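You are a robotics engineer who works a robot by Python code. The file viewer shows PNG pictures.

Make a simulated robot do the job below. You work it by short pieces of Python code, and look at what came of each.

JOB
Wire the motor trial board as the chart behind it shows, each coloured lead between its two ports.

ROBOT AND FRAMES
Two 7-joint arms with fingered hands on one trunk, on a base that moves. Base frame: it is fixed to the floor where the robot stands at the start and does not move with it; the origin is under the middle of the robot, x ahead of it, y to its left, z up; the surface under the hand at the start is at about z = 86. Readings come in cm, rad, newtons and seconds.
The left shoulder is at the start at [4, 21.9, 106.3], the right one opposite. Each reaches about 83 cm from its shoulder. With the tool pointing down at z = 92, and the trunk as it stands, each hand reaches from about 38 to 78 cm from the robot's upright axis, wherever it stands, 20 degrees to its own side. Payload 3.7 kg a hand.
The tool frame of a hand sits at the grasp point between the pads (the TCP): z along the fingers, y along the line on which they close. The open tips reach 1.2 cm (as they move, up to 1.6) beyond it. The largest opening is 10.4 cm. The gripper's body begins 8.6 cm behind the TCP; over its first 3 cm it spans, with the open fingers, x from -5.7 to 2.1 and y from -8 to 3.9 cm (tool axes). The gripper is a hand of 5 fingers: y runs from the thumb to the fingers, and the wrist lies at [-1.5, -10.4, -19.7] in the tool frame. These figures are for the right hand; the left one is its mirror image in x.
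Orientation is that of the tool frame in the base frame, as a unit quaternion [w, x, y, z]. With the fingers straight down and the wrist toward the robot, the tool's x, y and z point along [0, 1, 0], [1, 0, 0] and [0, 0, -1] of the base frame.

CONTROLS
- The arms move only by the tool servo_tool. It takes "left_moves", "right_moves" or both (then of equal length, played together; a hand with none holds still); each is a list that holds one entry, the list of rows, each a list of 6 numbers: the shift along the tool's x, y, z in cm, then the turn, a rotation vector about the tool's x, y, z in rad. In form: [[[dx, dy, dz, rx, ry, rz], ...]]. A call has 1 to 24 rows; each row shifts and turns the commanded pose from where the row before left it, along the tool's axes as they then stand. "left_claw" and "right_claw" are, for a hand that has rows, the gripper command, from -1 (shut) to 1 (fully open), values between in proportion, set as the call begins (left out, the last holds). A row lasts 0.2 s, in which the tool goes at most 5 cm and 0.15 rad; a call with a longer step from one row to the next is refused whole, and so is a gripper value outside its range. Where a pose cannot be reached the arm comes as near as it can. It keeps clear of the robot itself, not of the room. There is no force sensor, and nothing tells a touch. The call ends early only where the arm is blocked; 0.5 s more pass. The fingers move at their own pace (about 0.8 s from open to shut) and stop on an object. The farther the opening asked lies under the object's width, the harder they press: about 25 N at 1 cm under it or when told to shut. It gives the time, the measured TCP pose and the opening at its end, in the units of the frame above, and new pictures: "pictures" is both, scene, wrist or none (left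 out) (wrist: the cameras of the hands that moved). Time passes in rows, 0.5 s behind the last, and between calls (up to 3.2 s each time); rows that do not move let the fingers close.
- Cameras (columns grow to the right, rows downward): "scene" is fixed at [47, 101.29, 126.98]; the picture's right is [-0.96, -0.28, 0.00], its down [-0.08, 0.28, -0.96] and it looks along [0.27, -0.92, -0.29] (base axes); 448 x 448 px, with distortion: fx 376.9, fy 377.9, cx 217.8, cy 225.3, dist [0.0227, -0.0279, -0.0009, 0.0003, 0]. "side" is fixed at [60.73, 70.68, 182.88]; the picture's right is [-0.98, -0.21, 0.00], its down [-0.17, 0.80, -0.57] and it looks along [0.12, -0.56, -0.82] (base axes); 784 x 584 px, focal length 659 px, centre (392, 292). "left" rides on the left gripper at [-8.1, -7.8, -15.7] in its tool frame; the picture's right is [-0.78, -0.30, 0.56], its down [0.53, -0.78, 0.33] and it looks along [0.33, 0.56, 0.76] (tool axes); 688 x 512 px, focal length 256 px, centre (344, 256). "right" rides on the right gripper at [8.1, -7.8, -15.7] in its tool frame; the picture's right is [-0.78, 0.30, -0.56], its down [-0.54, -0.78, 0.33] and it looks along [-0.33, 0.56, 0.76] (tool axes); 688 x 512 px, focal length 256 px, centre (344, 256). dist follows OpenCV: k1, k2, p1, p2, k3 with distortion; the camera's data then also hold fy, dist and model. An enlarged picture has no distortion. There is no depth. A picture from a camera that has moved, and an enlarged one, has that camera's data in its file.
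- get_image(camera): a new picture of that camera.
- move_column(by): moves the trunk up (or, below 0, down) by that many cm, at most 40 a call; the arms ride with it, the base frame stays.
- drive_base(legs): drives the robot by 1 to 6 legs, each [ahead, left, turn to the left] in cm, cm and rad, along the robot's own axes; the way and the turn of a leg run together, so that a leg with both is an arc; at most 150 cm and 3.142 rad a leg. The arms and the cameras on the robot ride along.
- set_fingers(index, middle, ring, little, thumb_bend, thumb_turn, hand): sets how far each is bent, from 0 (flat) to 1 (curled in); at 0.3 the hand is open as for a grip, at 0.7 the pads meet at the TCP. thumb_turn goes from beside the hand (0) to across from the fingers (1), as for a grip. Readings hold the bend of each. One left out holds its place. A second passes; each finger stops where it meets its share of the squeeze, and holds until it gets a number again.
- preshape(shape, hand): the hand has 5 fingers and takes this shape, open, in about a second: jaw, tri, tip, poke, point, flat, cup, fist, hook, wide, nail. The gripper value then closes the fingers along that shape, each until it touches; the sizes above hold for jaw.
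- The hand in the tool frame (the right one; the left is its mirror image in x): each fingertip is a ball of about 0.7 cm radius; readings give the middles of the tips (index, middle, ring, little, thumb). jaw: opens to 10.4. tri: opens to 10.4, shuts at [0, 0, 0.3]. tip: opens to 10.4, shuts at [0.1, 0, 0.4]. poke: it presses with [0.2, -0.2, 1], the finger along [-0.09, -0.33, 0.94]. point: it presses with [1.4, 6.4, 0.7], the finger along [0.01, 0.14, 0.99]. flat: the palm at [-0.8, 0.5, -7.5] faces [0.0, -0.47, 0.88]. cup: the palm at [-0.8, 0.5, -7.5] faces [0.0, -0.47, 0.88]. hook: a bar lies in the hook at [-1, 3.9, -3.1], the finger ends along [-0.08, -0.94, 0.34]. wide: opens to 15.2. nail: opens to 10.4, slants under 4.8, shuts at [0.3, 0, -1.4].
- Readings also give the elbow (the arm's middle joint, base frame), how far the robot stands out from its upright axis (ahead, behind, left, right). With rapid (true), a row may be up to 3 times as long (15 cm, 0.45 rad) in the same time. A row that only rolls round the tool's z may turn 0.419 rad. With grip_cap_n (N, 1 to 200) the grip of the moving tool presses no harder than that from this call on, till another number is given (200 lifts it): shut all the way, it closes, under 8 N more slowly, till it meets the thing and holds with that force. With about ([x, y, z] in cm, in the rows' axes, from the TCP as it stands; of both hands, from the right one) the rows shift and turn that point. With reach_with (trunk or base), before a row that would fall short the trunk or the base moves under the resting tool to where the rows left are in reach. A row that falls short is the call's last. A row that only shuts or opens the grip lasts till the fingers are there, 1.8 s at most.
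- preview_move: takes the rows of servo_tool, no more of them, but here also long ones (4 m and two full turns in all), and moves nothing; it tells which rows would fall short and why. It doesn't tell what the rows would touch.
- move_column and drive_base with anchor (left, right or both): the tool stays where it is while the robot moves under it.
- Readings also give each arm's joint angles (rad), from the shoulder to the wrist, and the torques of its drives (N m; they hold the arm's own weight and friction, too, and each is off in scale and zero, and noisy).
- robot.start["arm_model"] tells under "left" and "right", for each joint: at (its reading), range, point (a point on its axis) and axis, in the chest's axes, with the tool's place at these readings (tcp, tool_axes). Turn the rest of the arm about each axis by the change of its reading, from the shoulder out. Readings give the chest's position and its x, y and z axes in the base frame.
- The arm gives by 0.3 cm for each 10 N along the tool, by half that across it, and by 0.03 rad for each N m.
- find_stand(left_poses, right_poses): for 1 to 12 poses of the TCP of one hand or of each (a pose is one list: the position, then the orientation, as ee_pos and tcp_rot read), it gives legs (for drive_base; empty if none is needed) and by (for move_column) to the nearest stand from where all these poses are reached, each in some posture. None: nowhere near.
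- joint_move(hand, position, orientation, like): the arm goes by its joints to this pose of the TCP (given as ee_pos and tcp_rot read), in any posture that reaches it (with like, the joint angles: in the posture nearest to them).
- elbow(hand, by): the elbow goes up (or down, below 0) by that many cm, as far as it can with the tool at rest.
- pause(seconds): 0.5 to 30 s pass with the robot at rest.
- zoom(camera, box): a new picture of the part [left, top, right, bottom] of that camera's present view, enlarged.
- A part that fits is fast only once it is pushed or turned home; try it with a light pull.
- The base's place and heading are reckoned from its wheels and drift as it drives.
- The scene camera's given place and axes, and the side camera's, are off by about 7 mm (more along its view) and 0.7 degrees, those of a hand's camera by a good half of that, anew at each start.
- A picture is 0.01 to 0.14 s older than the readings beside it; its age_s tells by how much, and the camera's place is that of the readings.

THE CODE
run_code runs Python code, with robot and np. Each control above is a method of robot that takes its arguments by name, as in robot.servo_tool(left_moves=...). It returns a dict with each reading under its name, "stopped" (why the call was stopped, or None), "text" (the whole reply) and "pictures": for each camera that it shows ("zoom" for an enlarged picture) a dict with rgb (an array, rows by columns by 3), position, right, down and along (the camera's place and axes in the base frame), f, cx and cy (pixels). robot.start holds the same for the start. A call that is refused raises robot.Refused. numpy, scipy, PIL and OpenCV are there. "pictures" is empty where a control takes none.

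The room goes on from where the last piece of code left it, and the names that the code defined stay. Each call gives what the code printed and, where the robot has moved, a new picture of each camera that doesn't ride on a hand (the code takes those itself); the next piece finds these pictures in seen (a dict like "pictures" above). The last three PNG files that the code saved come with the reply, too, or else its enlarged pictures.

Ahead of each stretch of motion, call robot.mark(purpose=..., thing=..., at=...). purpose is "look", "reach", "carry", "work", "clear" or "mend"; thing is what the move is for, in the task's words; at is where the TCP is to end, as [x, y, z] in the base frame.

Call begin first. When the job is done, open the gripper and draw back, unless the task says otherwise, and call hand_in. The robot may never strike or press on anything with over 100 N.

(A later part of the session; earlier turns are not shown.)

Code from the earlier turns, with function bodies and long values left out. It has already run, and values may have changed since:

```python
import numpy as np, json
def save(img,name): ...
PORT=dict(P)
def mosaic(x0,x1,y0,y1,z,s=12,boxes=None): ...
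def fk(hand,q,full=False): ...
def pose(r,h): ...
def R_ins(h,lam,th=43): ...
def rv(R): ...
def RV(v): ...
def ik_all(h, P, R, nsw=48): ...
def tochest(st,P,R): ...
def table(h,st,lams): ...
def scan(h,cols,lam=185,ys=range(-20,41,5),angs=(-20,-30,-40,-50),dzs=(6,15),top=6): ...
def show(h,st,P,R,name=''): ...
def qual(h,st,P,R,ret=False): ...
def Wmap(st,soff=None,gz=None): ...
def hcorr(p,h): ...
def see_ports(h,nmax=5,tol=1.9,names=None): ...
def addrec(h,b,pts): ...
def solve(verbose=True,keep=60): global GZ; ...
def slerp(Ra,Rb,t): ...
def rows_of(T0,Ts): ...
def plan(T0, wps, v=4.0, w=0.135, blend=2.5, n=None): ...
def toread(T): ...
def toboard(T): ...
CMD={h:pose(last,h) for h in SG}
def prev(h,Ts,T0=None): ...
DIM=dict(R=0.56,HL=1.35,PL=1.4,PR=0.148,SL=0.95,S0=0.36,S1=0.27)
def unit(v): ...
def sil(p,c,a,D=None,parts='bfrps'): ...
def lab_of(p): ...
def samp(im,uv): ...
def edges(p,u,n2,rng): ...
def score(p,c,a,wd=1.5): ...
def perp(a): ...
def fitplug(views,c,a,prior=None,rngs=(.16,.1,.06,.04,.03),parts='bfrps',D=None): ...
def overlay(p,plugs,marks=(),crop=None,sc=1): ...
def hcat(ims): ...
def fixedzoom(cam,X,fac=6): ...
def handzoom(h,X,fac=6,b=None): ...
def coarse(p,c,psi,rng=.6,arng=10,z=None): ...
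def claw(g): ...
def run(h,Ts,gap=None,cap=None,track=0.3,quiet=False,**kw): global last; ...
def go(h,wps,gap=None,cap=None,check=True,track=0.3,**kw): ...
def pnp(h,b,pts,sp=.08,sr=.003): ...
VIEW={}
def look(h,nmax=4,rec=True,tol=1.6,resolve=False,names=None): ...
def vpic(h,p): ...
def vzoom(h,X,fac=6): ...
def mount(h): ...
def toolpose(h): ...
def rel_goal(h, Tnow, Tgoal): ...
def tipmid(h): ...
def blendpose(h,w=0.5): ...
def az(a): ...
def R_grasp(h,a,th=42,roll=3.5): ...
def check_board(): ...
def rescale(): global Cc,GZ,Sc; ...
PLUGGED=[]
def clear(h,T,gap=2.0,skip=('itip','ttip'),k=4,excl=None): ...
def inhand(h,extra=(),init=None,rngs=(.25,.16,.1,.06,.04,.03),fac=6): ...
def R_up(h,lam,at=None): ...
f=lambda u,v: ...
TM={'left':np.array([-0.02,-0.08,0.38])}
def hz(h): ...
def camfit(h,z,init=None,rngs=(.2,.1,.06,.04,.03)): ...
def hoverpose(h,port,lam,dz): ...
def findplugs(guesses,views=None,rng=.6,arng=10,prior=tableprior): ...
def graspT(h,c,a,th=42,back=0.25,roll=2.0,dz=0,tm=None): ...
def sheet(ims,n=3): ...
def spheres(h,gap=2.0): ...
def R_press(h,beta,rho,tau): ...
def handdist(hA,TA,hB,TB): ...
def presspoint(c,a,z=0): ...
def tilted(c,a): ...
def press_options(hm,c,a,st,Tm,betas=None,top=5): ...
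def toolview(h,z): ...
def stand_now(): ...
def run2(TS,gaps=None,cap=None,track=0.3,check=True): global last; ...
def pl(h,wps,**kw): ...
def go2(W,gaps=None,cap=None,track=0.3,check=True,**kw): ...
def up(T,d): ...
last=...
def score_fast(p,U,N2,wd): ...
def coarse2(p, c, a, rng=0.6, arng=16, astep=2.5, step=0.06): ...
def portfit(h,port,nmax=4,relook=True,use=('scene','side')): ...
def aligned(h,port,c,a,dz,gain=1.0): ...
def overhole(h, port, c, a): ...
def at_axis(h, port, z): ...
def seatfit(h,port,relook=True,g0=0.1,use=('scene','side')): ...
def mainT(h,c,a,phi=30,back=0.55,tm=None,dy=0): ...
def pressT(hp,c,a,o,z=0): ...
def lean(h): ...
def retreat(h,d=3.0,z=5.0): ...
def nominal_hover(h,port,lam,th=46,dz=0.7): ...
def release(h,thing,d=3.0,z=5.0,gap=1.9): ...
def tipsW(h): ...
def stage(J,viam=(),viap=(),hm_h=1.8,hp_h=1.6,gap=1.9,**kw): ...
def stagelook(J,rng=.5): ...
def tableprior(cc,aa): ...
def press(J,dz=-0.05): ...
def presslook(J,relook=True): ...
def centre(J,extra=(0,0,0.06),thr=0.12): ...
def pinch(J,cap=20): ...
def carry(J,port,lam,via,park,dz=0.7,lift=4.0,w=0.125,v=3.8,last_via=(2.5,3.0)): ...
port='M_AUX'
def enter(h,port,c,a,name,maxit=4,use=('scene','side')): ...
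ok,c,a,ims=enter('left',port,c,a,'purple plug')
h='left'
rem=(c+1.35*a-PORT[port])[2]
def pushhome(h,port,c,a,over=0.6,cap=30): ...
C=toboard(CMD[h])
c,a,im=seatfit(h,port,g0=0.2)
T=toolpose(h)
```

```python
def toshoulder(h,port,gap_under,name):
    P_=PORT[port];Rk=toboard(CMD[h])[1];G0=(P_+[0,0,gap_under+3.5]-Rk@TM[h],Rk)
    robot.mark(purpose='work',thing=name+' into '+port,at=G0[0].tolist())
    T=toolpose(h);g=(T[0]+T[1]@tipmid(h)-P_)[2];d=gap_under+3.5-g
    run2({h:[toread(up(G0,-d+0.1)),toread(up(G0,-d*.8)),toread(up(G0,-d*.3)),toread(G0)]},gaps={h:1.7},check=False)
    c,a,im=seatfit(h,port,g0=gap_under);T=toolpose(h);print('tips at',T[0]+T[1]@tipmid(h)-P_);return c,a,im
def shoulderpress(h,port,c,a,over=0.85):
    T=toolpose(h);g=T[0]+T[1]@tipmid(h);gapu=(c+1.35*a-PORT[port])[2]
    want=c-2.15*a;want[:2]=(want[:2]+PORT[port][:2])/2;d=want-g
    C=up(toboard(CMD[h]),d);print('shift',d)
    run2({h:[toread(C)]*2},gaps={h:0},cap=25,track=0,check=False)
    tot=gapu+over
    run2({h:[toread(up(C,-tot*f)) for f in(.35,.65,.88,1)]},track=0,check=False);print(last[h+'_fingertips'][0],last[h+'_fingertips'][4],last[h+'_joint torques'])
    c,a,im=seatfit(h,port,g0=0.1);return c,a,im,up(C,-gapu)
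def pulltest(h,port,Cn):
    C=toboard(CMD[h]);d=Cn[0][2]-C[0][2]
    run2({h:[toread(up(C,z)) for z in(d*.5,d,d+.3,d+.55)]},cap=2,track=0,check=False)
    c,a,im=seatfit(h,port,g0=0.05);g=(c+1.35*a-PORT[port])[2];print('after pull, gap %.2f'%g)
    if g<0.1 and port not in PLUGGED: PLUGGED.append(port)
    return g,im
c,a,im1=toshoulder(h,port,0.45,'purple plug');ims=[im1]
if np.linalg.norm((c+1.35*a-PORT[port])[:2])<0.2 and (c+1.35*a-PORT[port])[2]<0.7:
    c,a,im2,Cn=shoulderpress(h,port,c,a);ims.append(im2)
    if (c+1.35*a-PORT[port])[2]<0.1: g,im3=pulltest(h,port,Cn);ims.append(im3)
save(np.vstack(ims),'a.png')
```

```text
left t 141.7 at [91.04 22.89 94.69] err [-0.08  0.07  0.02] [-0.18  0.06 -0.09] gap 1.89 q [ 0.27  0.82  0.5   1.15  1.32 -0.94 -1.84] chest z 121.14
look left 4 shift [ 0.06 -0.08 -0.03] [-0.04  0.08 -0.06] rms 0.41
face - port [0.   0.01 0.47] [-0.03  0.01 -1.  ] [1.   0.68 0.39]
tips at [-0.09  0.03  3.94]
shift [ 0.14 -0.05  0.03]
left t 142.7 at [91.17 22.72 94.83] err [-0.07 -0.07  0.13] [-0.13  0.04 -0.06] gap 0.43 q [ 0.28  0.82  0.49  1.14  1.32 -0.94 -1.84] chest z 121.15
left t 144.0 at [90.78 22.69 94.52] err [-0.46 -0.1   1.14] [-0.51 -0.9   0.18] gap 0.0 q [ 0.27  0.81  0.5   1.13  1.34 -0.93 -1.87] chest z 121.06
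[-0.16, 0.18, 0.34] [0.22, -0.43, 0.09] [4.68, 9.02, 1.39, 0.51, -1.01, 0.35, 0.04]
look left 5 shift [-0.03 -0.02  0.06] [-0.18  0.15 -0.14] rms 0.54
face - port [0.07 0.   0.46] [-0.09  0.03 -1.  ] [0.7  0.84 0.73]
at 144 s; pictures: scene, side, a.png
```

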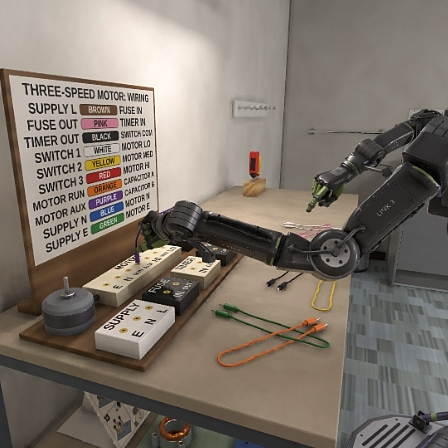

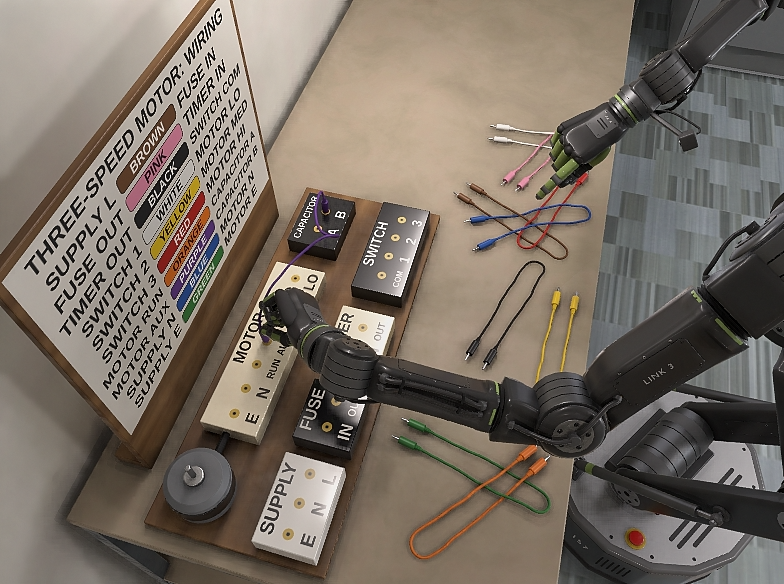

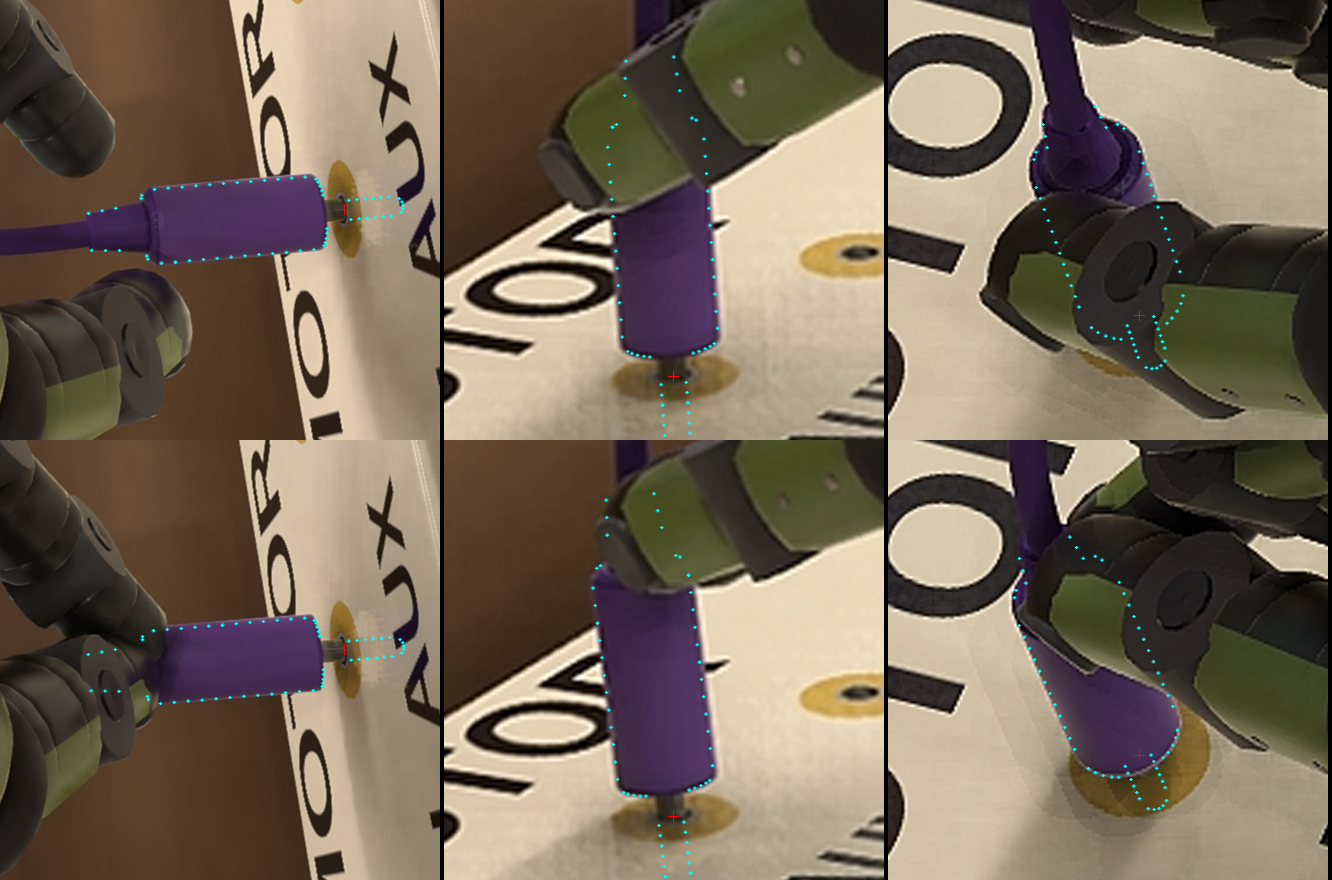

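```python
def shoulderpress(h,port,c,a,over=0.95,cap=10,k=0.3):
    T=toolpose(h);g=T[0]+T[1]@tipmid(h);gapu=(c+1.35*a-PORT[port])[2];fw=-lean(h)
    want=c-2.1*a;want[:2]=(want[:2]+PORT[port][:2])/2;d=want-g+fw*0.06
    C=up(toboard(CMD[h]),d);print('shift',d)
    run2({h:[toread(C)]*2},gaps={h:0},cap=cap,track=0,check=False);f=np.array(last[h+'_fingertips']);print('apart %.2f'%np.linalg.norm(f[0]-f[4]))
    tot=gapu+over
    run2({h:[toread(up(C,fw*k*max(tot*f-0.15,0)*over/tot+[0,0,-tot*f])) for f in(.35,.65,.88,1)]},track=0,check=False);print(last[h+'_fingertips'][0],last[h+'_fingertips'][4],last[h+'_joint torques'])
    c,a,im=seatfit(h,port,g0=0.1);T=toolpose(h);print('tips at',T[0]+T[1]@tipmid(h)-PORT[port]);return c,a,im,up(C,-gapu)
def pulltest(h,port,Cn):
    C=toboard(CMD[h]);d=Cn[0]-C[0]
    run2({h:[toread(up(C,z)) for z in(d*.5,d,d+[0,0,.3],d+[0,0,.55])]},cap=2,track=0,check=False)
    c,a,im=seatfit(h,port,g0=0.05);g=(c+1.35*a-PORT[port])[2];print('after pull, gap %.2f'%g)
    if g<0.1 and port not in PLUGGED: PLUGGED.append(port)
    return g,im
robot.mark(purpose='mend',thing='purple plug into MOTOR AUX',at=Cn[0].tolist())
G0=up(Cn,0.5);run2({h:[toread(up(G0,-0.5)),toread(G0)]},gaps={h:1.3},check=False,track=0)
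c,a,im1=seatfit(h,port,g0=0.45);ims=[im1];T=toolpose(h);print('tips at',T[0]+T[1]@tipmid(h)-PORT[port],last[h+'_joint torques'])
if np.linalg.norm((c+1.35*a-PORT[port])[:2])<0.2 and (c+1.35*a-PORT[port])[2]<0.7:
    c,a,im2,Cn=shoulderpress(h,port,c,a);ims.append(im2)
    if (c+1.35*a-PORT[port])[2]<0.1: g,im3=pulltest(h,port,Cn);ims.append(im3)
save(np.vstack(ims),'a.png')
```

```text
left t 145.0 at [91.22 22.57 94.84] err [-0.02 -0.22  0.11] [-0.17 -0.08 -0.21] gap 1.45 q [ 0.28  0.82  0.49  1.14  1.32 -0.94 -1.84] chest z 121.04
look left 4 shift [ 0.01 -0.03 -0.01] [-0.07  0.15  0.04] rms 0.32
face - port [0.02 0.01 0.49] [-0.03  0.03 -1.  ] [0.95 0.7  0.48]
tips at [ 0.01 -0.16  3.91] [9.95, 14.72, 4.86, 4.17, 0.89, 0.42, 0.1]
shift [0.11 0.11 0.02]
left t 146.1 at [91.4  22.77 94.71] err [ 0.05 -0.14 -0.05] [-0.2  -0.18 -0.1 ] gap 0.02 q [ 0.29  0.82  0.49  1.13  1.33 -0.94 -1.85] chest z 121.05
apart 1.79
left t 147.6 at [91.95 23.02 94.17] err [0.34 0.1  0.86] [-0.36 -0.74  0.11] gap 0.02 q [ 0.31  0.81  0.48  1.08  1.35 -0.93 -1.9 ] chest z 121.13
[-0.12, 0.37, 0.33] [0.34, -0.25, 0.1] [3.09, 8.68, 1.23, 1.15, -0.21, -1.07, 0.42]
look left 4 shift [ 0.02 -0.1  -0.01] [-0.12 -0.02 -0.02] rms 0.43
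face - port [-0.07  0.    0.46] [ 0.07  0.05 -1.  ] [0.84 0.77 0.32]
tips at [0.78 0.04 3.4 ]
at 148 s; pictures: scene, side, a.png
```

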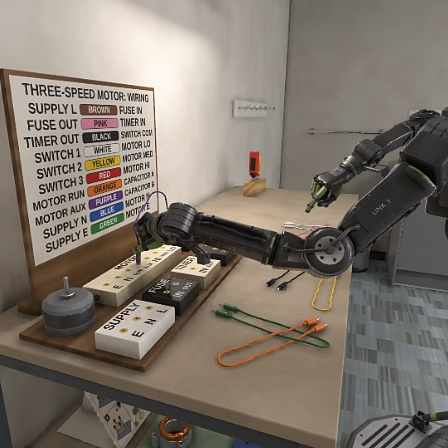

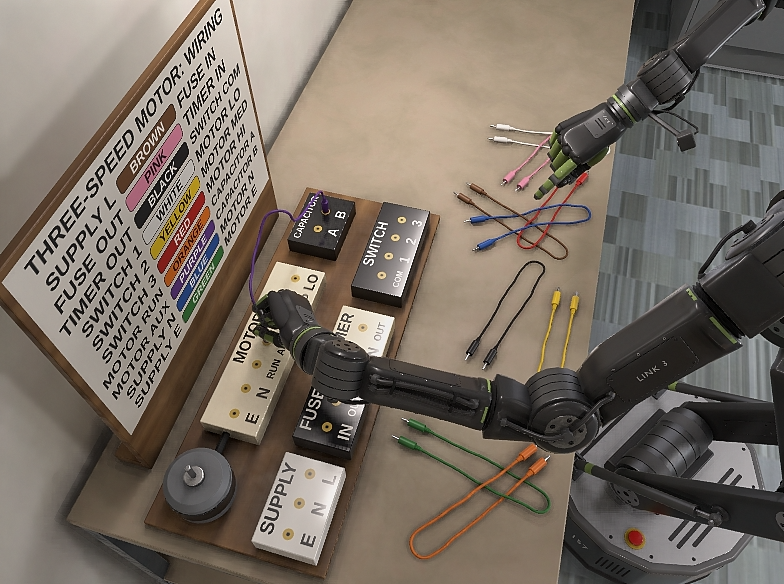

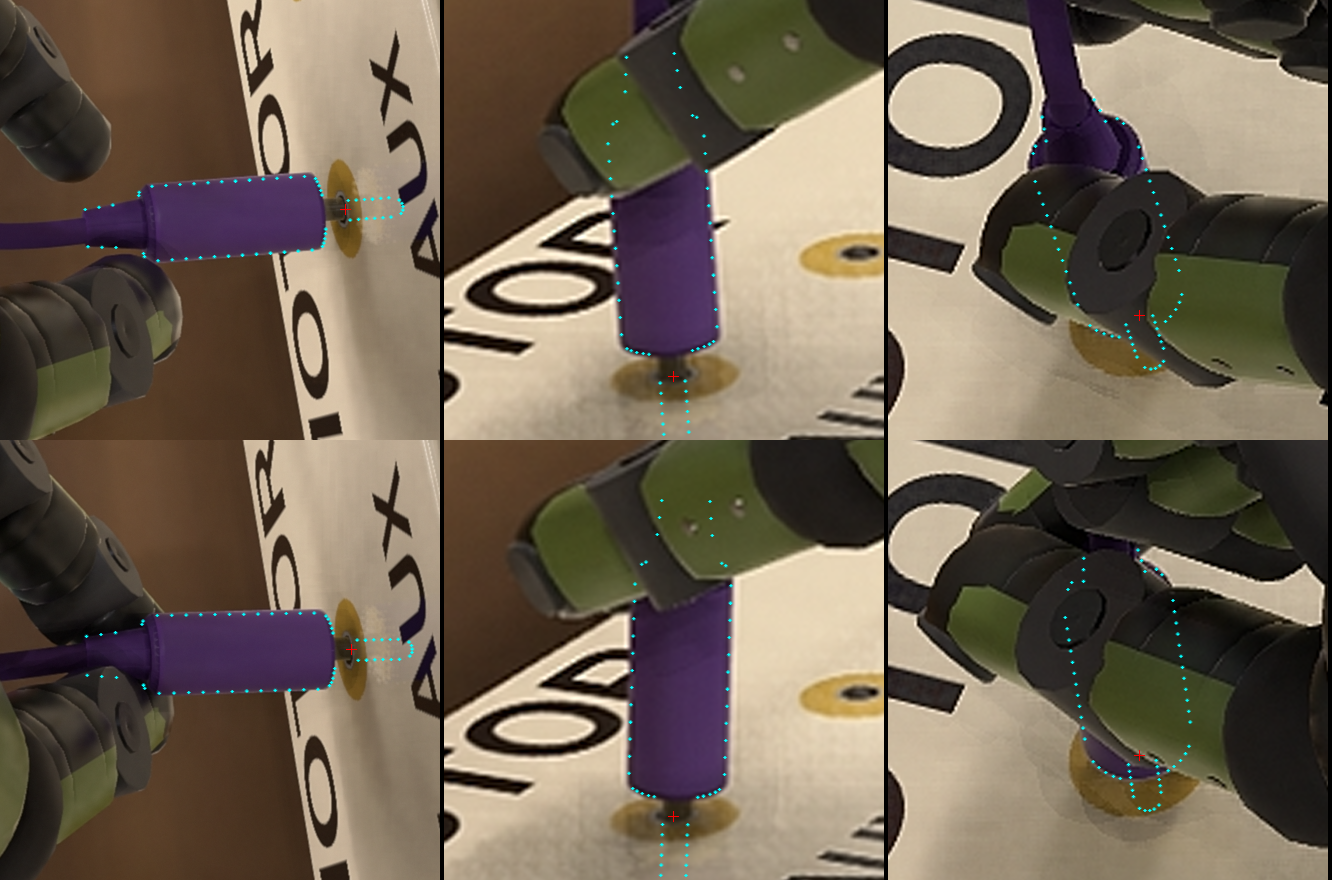

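```python
import inspect
c,a,im=seatfit('left','M_AUX',g0=0.45)
save(im,'a.png')
save(VIEW['left']['b']['rgb'],'b.png')
save(robot.get_image(camera='side')['pictures']['side']['rgb'],'c.png')
```

```text
look left 4 shift [ 0.02 -0.11 -0.01] [-0.1  -0.04 -0.02] rms 0.43
face - port [-0.07  0.    0.46] [ 0.07  0.05 -1.  ] [0.84 0.77 0.32]
at 148 s; pictures: a.png, b.png, c.png
```

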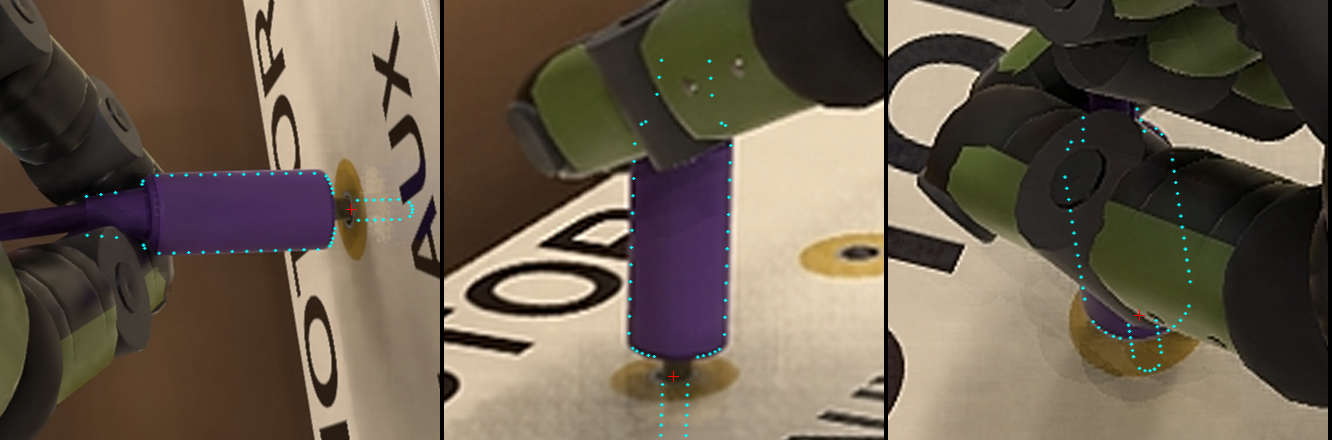

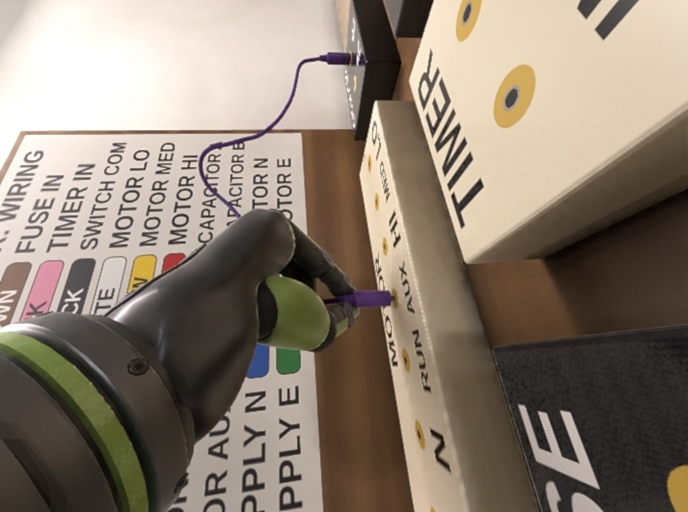

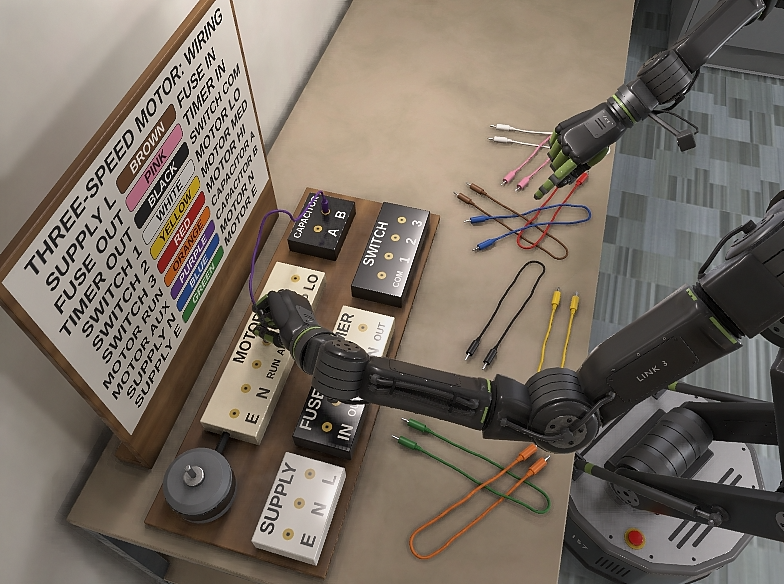

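```python
h='left';port='M_AUX'
TAU_LOAD=np.array(last['left_joint torques']);Q_LOAD=np.array(last['left_joint angles'])
C=toboard(CMD[h]);T=toolpose(h);M=toboard(pose(last,h))
print('cmd-port',C[0]-PORT[port],'seen',T[0]-PORT[port],'read',M[0]-PORT[port]);print(T[1]);print('rot read vs cmd',np.degrees(rv(M[1]@C[1].T)),'seen vs read',np.degrees(rv(T[1]@M[1].T)))
print(tipsW(h)[0]-PORT[port],tipsW(h)[4]-PORT[port],'lean az',az(lean(h)))
st=stand_now();print(st)
for lam in(180,190,200):
    for th in(46,55,62,70):
        R=R_ins(h,lam,th);G=(PORT[port]+[0,0,2.4]-R@TM[h],R)
        print(lam,th,'%.2f'%qual(h,st,*G),clear(h,G,1.1,k=2),prev(h,[toread(G)])[:90])
print(DIM)
```

```text
cmd-port [0.25 0.01 2.84] seen [0.53 0.06 3.44] read [0.59 0.11 3.7 ]
[[ 0.6   0.17  0.78]
 [ 0.24 -0.97  0.03]
 [ 0.76  0.17 -0.62]]
rot read vs cmd [-0.37 -0.74  0.11] seen vs read [-0.13  0.06 -0.02]
[ 0.78 -0.32  3.21] [0.77 0.38 3.59] lean az -177.7602692655435
(np.float64(9.69), np.float64(1.11), -36.69801082296401, np.float64(14.86999999999999))
180 46 0.52 [(1.61, 'ttip', 'M_LO'), (1.67, 'itip', 'M_LO')] every row is in reach
left fingertips at the last pose, as now bent (base frame): [[91.1, 
180 55 0.31 [(1.61, 'ttip', 'M_LO'), (1.66, 'itip', 'M_LO')] every row is in reach
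left fingertips at the last pose, as now bent (base frame): [[91.1, 
180 62 -0.04 [(1.61, 'ttip', 'M_LO'), (1.66, 'itip', 'M_LO')] every row is in reach
left fingertips at the last pose, as now bent (base frame): [[91.1, 
180 70 -1.00 [(1.61, 'ttip', 'M_LO'), (1.65, 'itip', 'M_LO')] left hand would fall short: row 1 (row 1: the arm is stretched; short by 0.1 cm and 0.087 
190 46 0.70 [(1.61, 'ttip', 'M_LO'), (1.67, 'itip', 'M_LO')] every row is in reach
left fingertips at the last pose, as now bent (base frame): [[91.2, 
190 55 0.53 [(1.61, 'ttip', 'M_LO'), (1.66, 'itip', 'M_LO')] every row is in reach
left fingertips at the last pose, as now bent (base frame): [[91.2, 
190 62 0.33 [(1.61, 'ttip', 'M_LO'), (1.66, 'itip', 'M_LO')] every row is in reach
left fingertips at the last pose, as now bent (base frame): [[91.2, 
190 70 -1.00 [(1.61, 'ttip', 'M_LO'), (1.65, 'itip', 'M_LO')] every row is in reach
left fingertips at the last pose, as now bent (base frame): [[91.2, 
200 46 0.82 [(1.61, 'ttip', 'M_LO'), (1.67, 'itip', 'M_LO')] every row is in reach
left fingertips at the last pose, as now bent (base frame): [[91.3, 
200 55 0.67 [(1.61, 'ttip', 'M_LO'), (1.66, 'itip', 'M_LO')] every row is in reach
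left fingertips at the last pose, as now bent (base frame): [[91.3, 
200 62 0.51 [(1.61, 'ttip', 'M_LO'), (1.66, 'itip', 'M_LO')] every row is in reach
left fingertips at the last pose, as now bent (base frame): [[91.3, 
200 70 0.23 [(1.61, 'ttip', 'M_LO'), (1.65, 'itip', 'M_LO')] every row is in reach
left fingertips at the last pose, as now bent (base frame): [[91.3, 
{'R': 0.56, 'HL': 1.35, 'PL': 1.4, 'PR': 0.148, 'SL': 0.95, 'S0': 0.36, 'S1': 0.27}
at 148 s; pictures: scene, side
```

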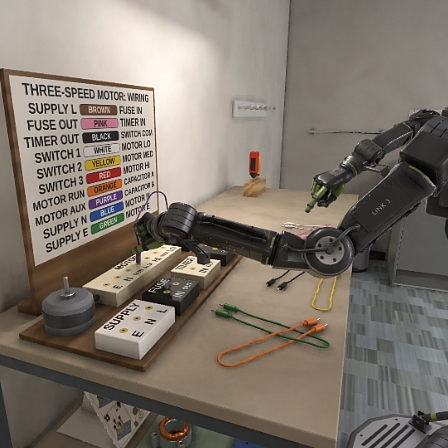

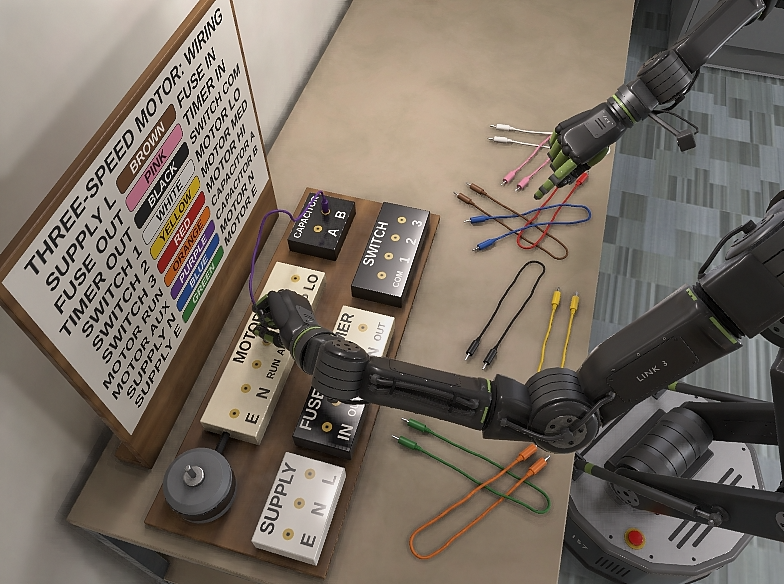

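```python
def jac(h,q):
    P,R,pts,axs=fk(h,q,True);return np.array([np.cross(a,P-p) for p,a in zip(pts,axs)])/100
def force(h,t1,t0,q):
    J=jac(h,q);F=np.linalg.lstsq(J,np.array(t1)-np.array(t0),rcond=None)[0];return -np.array(last['chest axes']).T@F
off_seen=T[0]-M[0]
R=R_ins(h,190,55);G=(PORT[port]+[0,0,2.36]-R@TM[h]-off_seen*[1,1,0.5],R)
robot.mark(purpose='mend',thing='purple lead into M_AUX',at=G[0].tolist())
N=(M[0]+[0,0,0.15],C[1])
run2({h:[toread(((C[0]+N[0])/2,C[1])),toread(N)]},track=0,check=False)
print('force on the hand was',force(h,TAU_LOAD,last['left_joint torques'],Q_LOAD),last['left_joint torques'],last['left_fingertips'][0],last['left_fingertips'][4])
W=[(G[0]+[0,0,1.2],slerp(N[1],R,0.6)),G]
run2({h:[CMD[h]]+pl(h,W,v=1.0,w=0.1,blend=0.4)},gaps={h:2.0},cap=20,track=0,check=False)
c,a,im=seatfit(h,port,g0=0.45);save(im,'a.png');print([p-PORT[port] for p in tipsW(h)[::4]],last['left_joint torques'])
```

```text
left t 148.7 at [92.05 23.11 94.33] err [0.1  0.09 0.01] [-0.06 -0.04  0.09] gap 0.0 q [ 0.32  0.82  0.47  1.08  1.34 -0.94 -1.89] chest z 121.05
force on the hand was [ 6.79 -1.41  9.96] [10.42, 13.11, 4.54, 4.5, 1.26, -0.03, 0.23] [-0.29, 0.28, 0.22] [0.19, -0.24, 0.08]
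left t 151.8 at [91.26 22.63 93.17] err [ 0.   -0.22 -0.08] [ 0.09 -0.27  0.27] gap 2.1 q [ 0.54  0.92  0.21  0.92  1.2  -1.14 -1.67] chest z 121.22
look left 5 shift [ 0.06 -0.03  0.11] [-0.07  0.07  0.03] rms 0.44
face - port [-0.04  0.    0.47] [-0.01  0.01 -1.  ] [0.98 0.57 0.66]
[array([ 0.48, -1.75,  2.35]), array([-0.16,  1.57,  2.33])] [11.64, 13.52, 4.59, 3.9, 0.68, 0.28, 0.14]
at 152 s; pictures: scene, side, a.png
```

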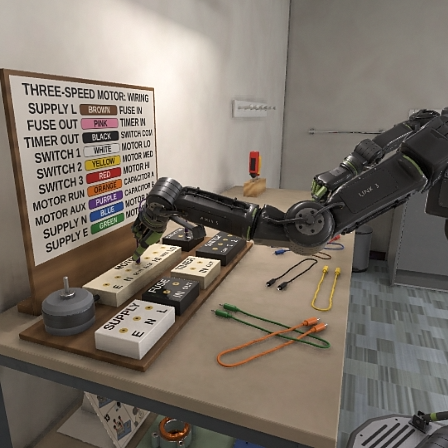

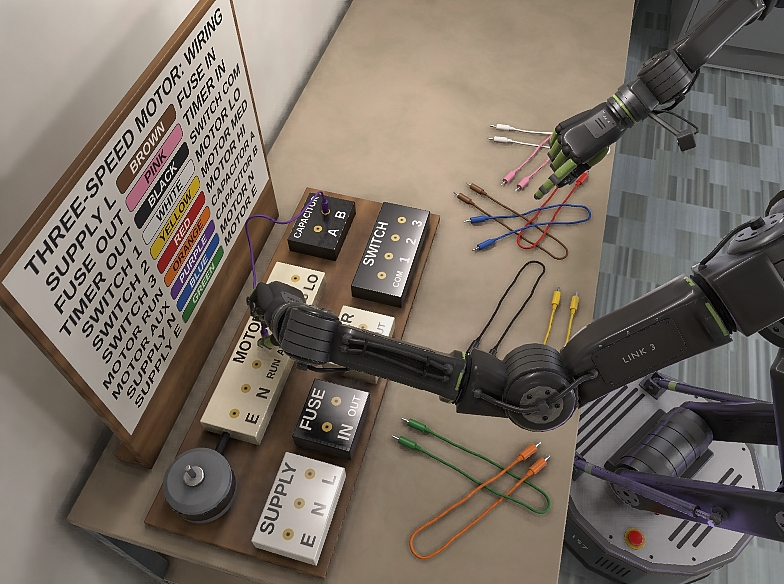

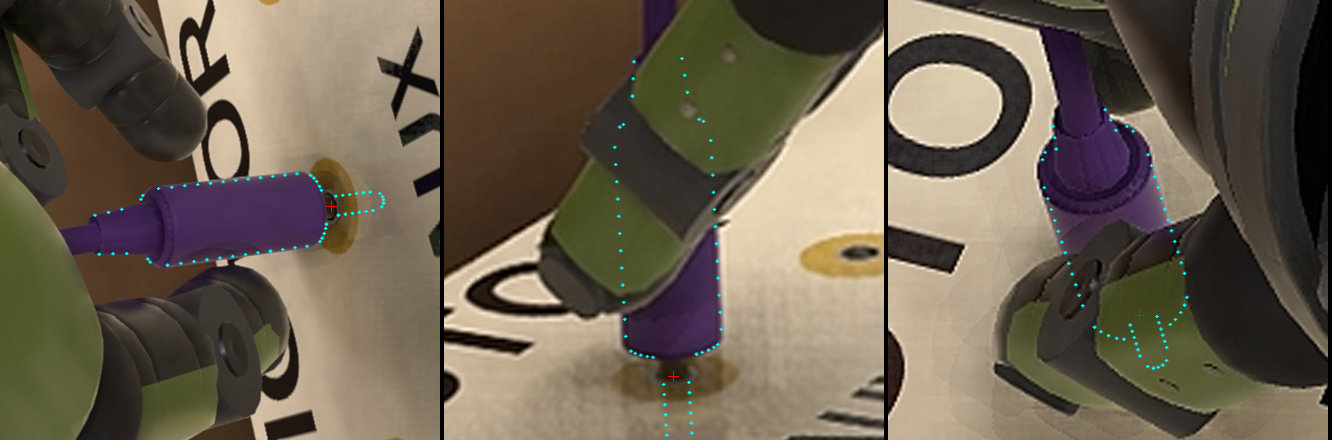

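```python
LOG=[]
def state(h,port,g0=0.45,t0=None):
    c,a,im=seatfit(h,port,g0=g0);f=np.array(last[h+'_fingertips']);tw=tipsW(h);P_=PORT[port]
    M=toboard(pose(last,h));C=toboard(CMD[h]);tq=np.array(last[h+'_joint torques'])
    s=dict(c=c,a=a,f=f[[0,4]],ti=tw[0]-P_,tt=tw[4]-P_,M=M,C=C,T=toolpose(h),tq=tq,q=np.array(last[h+'_joint angles']),gap=(c+1.35*a-P_)[2],im=im,bend=last[h+'_bend'])
    print('gap %.2f'%s['gap'],'top leans',np.degrees(-a[:2]).round(1),'tips(tool)',f[0],f[4],'apart %.2f'%np.linalg.norm(f[0]-f[4]),'\n mid',(s['ti']+s['tt'])/2,'idx-th',s['ti']-s['tt'],'read-cmd',M[0]-C[0],np.degrees(rv(M[1]@C[1].T)),'seen-cmd',s['T'][0]-C[0])
    if t0 is not None: print(' force',force(h,tq,t0,s['q']))
    LOG.append(s);return s
T=toolpose(h);g=T[0]+T[1]@tipmid(h)-PORT[port]
C=up(toboard(CMD[h]),-g*[1,1,0]+[-0.03,0,0])
robot.mark(purpose='work',thing='purple lead into M_AUX',at=C[0].tolist())
run2({h:[toread(C)]*3},gaps={h:0},cap=25,track=0,check=False)
s0=state(h,port)
C1=up(C,[0,0,-0.5])
run2({h:[toread(up(C,-0.25)),toread(C1)]},track=0,check=False)
s1=state(h,port,t0=s0['tq'])
save(sheet([s0['im'],s1['im']],1),'a.png')
```

```text
left t 152.9 at [91.13 22.78 93.21] err [ 0.06 -0.15 -0.04] [ 0.09 -0.27  0.27] gap 0.76 q [ 0.53  0.93  0.22  0.94  1.2  -1.14 -1.67] chest z 121.22
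look left 5 shift [-0.03 -0.05  0.07] [-0.1   0.02  0.02] rms 0.33
face - port [-0.04 -0.    0.48] [ 0.01  0.01 -1.  ] [0.73 0.57 0.45]
gap 0.48 top leans [-0.7 -0.4] tips(tool) [-0.05  0.93  0.42] [ 0.1  -1.21  0.28] apart 2.15 
 mid [-0.05  0.12  2.33] idx-th [ 0.34 -2.11 -0.2 ] read-cmd [ 0.06 -0.15 -0.04] [ 0.09 -0.27  0.27] seen-cmd [ 0.05 -0.09 -0.18]
left t 154.1 at [91.1  22.75 93.16] err [ 0.03 -0.18  0.41] [ 0.06 -0.39  0.38] gap 0.53 q [ 0.52  0.92  0.23  0.93  1.2  -1.13 -1.67] chest z 121.07
look left 6 shift [-0.03 -0.02  0.04] [-0.12  0.06  0.  ] rms 0.28
face - port [-0.02 -0.05  0.47] [ 0.01  0.03 -1.  ] [0.75 0.57 0.41]
gap 0.47 top leans [-0.6 -1.6] tips(tool) [-0.05  0.93  0.42] [ 0.1  -1.13  0.33] apart 2.07 
 mid [-0.05  0.04  2.25] idx-th [ 0.3  -2.04 -0.16] read-cmd [ 0.03 -0.18  0.41] [ 0.06 -0.39  0.38] seen-cmd [ 0.03 -0.13  0.27]
 force [-0.3   1.14  4.2 ]
at 154 s; pictures: scene, side, a.png
```

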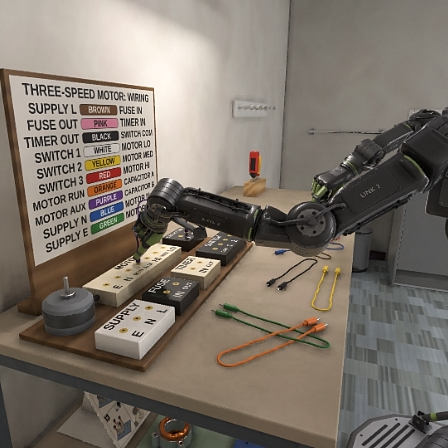

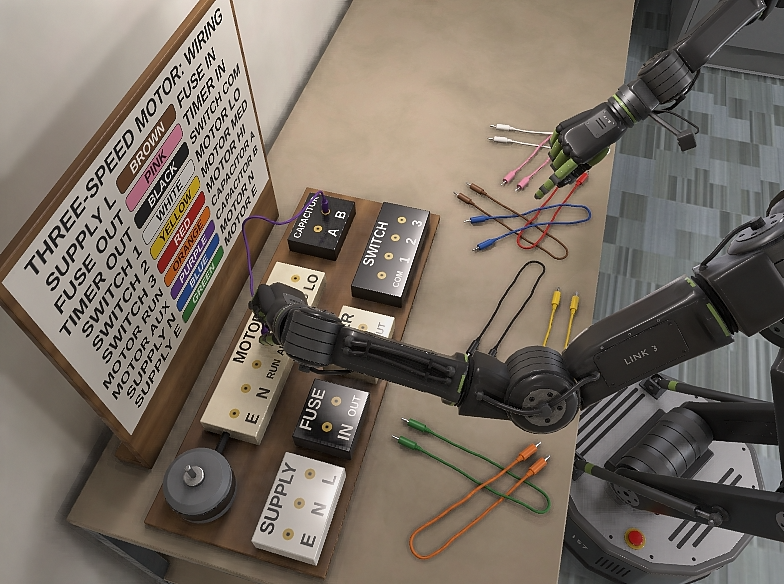

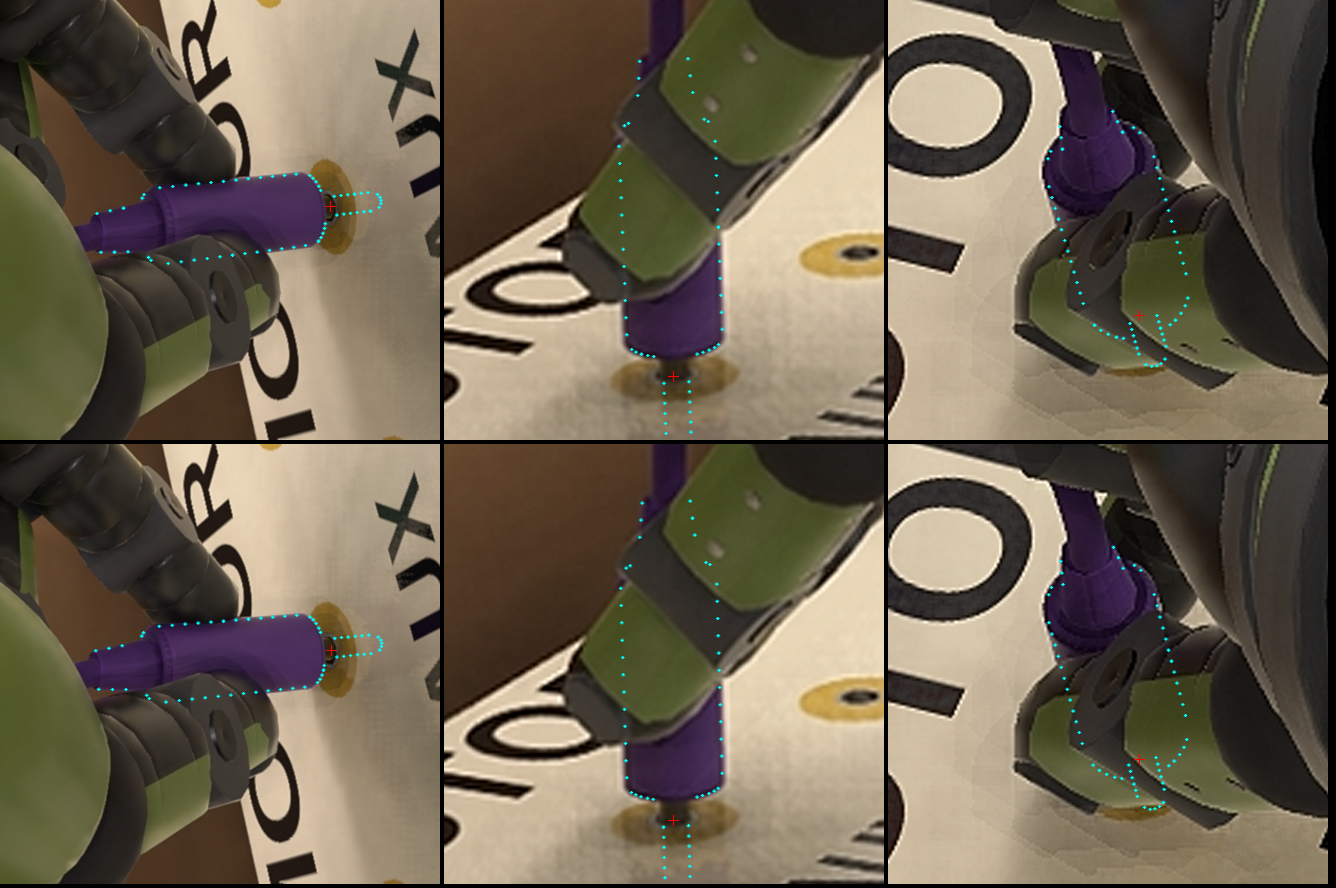

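```python
C2=up(C1,[0.02,0.12,-0.65])
run2({h:[toread(up(C1,[0.01,0.08,-0.3])),toread(C2)]},track=0,check=False)
s2=state(h,port,t0=s0['tq'])
save(s2['im'],'a.png')
```

```text
left t 154.7 at [91.12 22.7  92.93] err [ 0.03 -0.35  0.83] [-0.24 -0.67  0.28] gap 0.53 q [ 0.52  0.92  0.23  0.92  1.21 -1.13 -1.69] chest z 121.16
look left 5 shift [ 0.16 -0.01  0.08] [-0.11  0.08  0.02] rms 0.62
face - port [-0.01 -0.03  0.43] [-0.02  0.03 -1.  ] [0.82 0.61 0.48]
gap 0.43 top leans [ 0.9 -1.7] tips(tool) [-0.05  0.93  0.42] [ 0.21 -1.1   0.34] apart 2.05 
 mid [0.04 0.05 2.15] idx-th [ 0.2  -2.03 -0.2 ] read-cmd [ 0.03 -0.35  0.83] [-0.24 -0.67  0.28] seen-cmd [ 0.05 -0.23  0.78]
 force [ 2.45 -1.7  11.2 ]
at 155 s; pictures: scene, side, a.png
```

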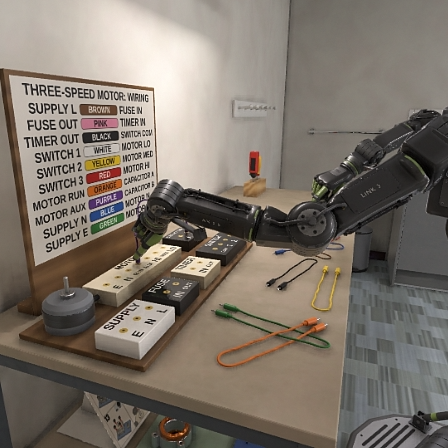

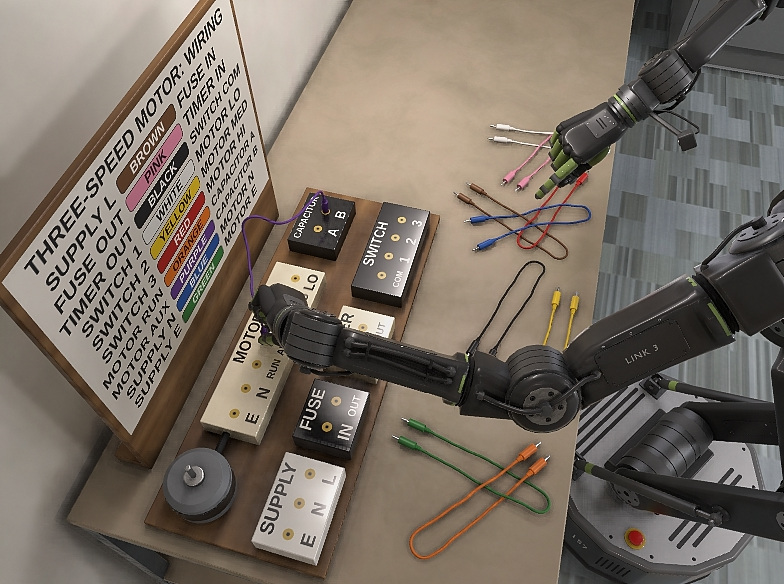

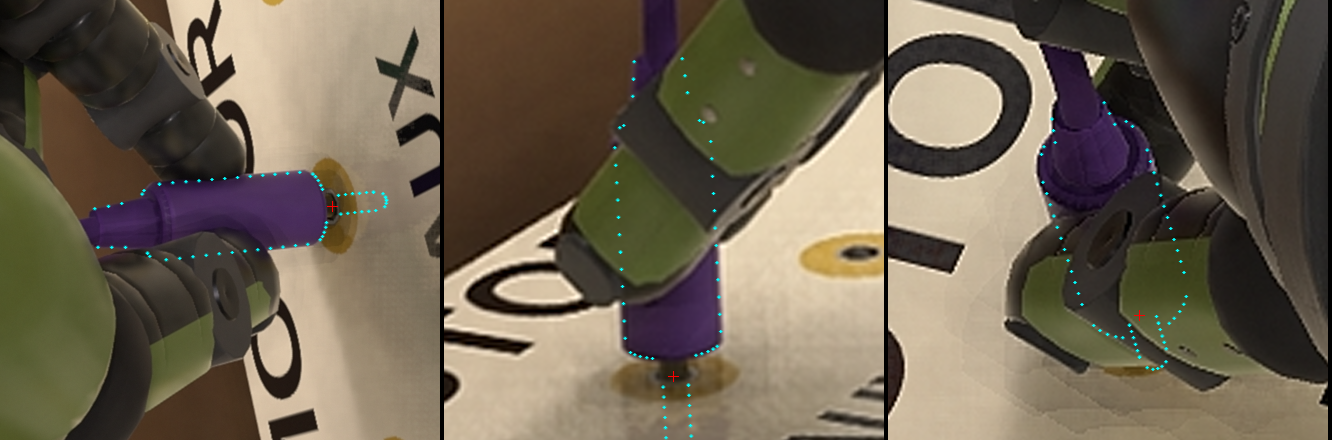

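```python
C3=up(C2,[0.0,0.1,-0.6])
run2({h:[toread(up(C2,[0.0,0.06,-0.3])),toread(C3)]},track=0,check=False)
s3=state(h,port,g0=0.25,t0=s0['tq'])
save(s3['im'],'a.png')
```

```text
left t 155.5 at [91.01 22.88 92.54] err [-0.08 -0.27  1.04] [-0.34 -0.79  0.24] gap 0.53 q [ 0.53  0.92  0.23  0.9   1.22 -1.12 -1.71] chest z 121.15
look left 6 shift [ 0.04  0.01 -0.08] [-0.03  0.08 -0.1 ] rms 0.43
face - port [ 0.02 -0.    0.01] [-0.03  0.01 -1.  ] [0.75 0.59 0.39]
gap 0.01 top leans [ 1.7 -0.7] tips(tool) [-0.05  0.93  0.42] [ 0.17 -0.95  0.26] apart 1.90 
 mid [0.06 0.04 1.73] idx-th [ 0.25 -1.87 -0.24] read-cmd [-0.08 -0.27  1.04] [-0.34 -0.78  0.24] seen-cmd [ 0.09 -0.26  0.94]
 force [ 2.59 -3.06 12.03]
at 156 s; pictures: scene, side, a.png
```

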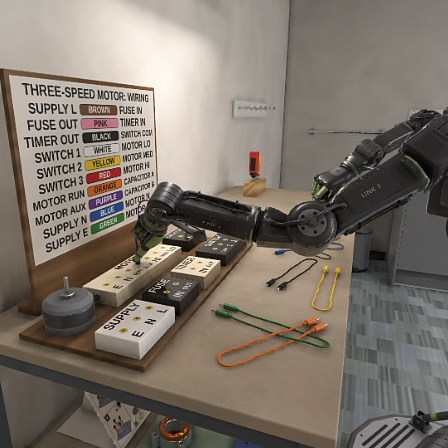

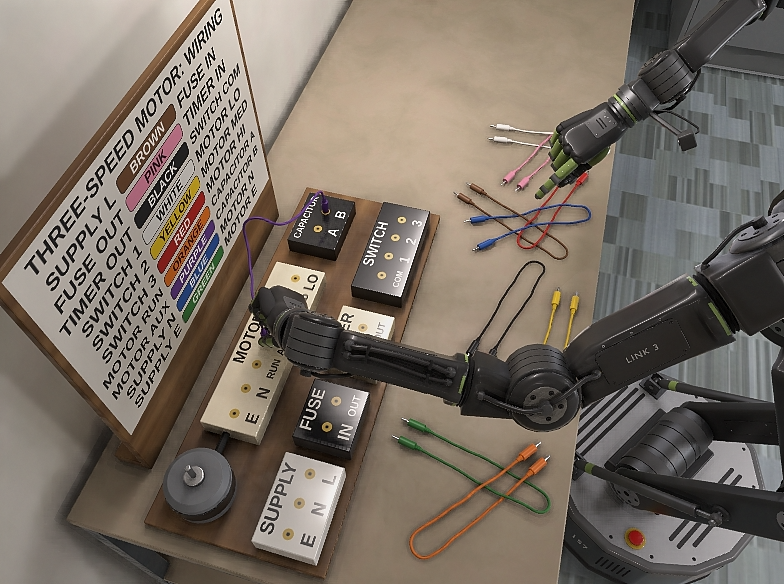

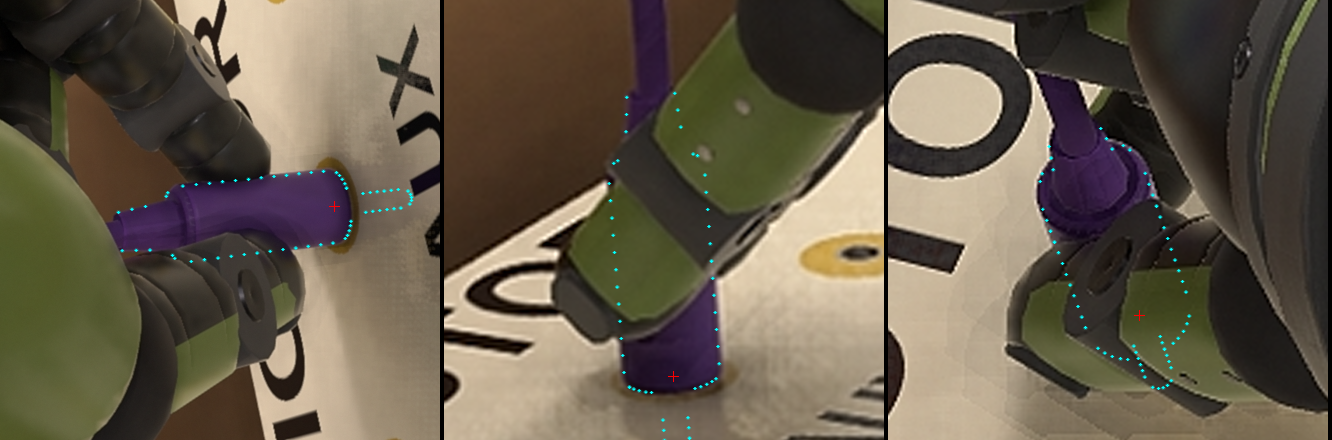

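```python
Cn=up(C3,[0,-0.18,1.15])
robot.mark(purpose='work',thing='purple lead in M_AUX, light pull',at=(Cn[0]+[0,0,.5]).tolist())
g,im=pulltest(h,port,Cn);save(im,'a.png');print(PLUGGED,last['left_joint torques'],force(h,last['left_joint torques'],s0['tq'],s0['q']),[p-PORT[port] for p in tipsW(h)[::4]])
m=mosaic(40,100,-45,55,86.35,s=12);save(m,'b.png')
```

```text
left t 156.8 at [90.87 22.85 92.81] err [-0.22 -0.12 -0.39] [0.08 0.2  0.17] gap 0.41 q [ 0.52  0.93  0.23  0.94  1.21 -1.14 -1.67] chest z 121.14
look left 6 shift [-0.06 -0.07 -0.13] [0.02 0.07 0.02] rms 0.51
face - port [ 0.07 -0.01  0.01] [-0.06 -0.   -1.  ] [0.57 0.66 0.45]
after pull, gap 0.01
['CAP_B', 'M_AUX'] [15.53, 16.24, 6.12, 4.5, 0.7, 1.35, -0.25] [-3.03 -1.82 -5.57] [array([-0.27, -0.92,  1.92]), array([-0.58,  1.04,  1.97])]
at 157 s; pictures: scene, side, a.png, b.png
```

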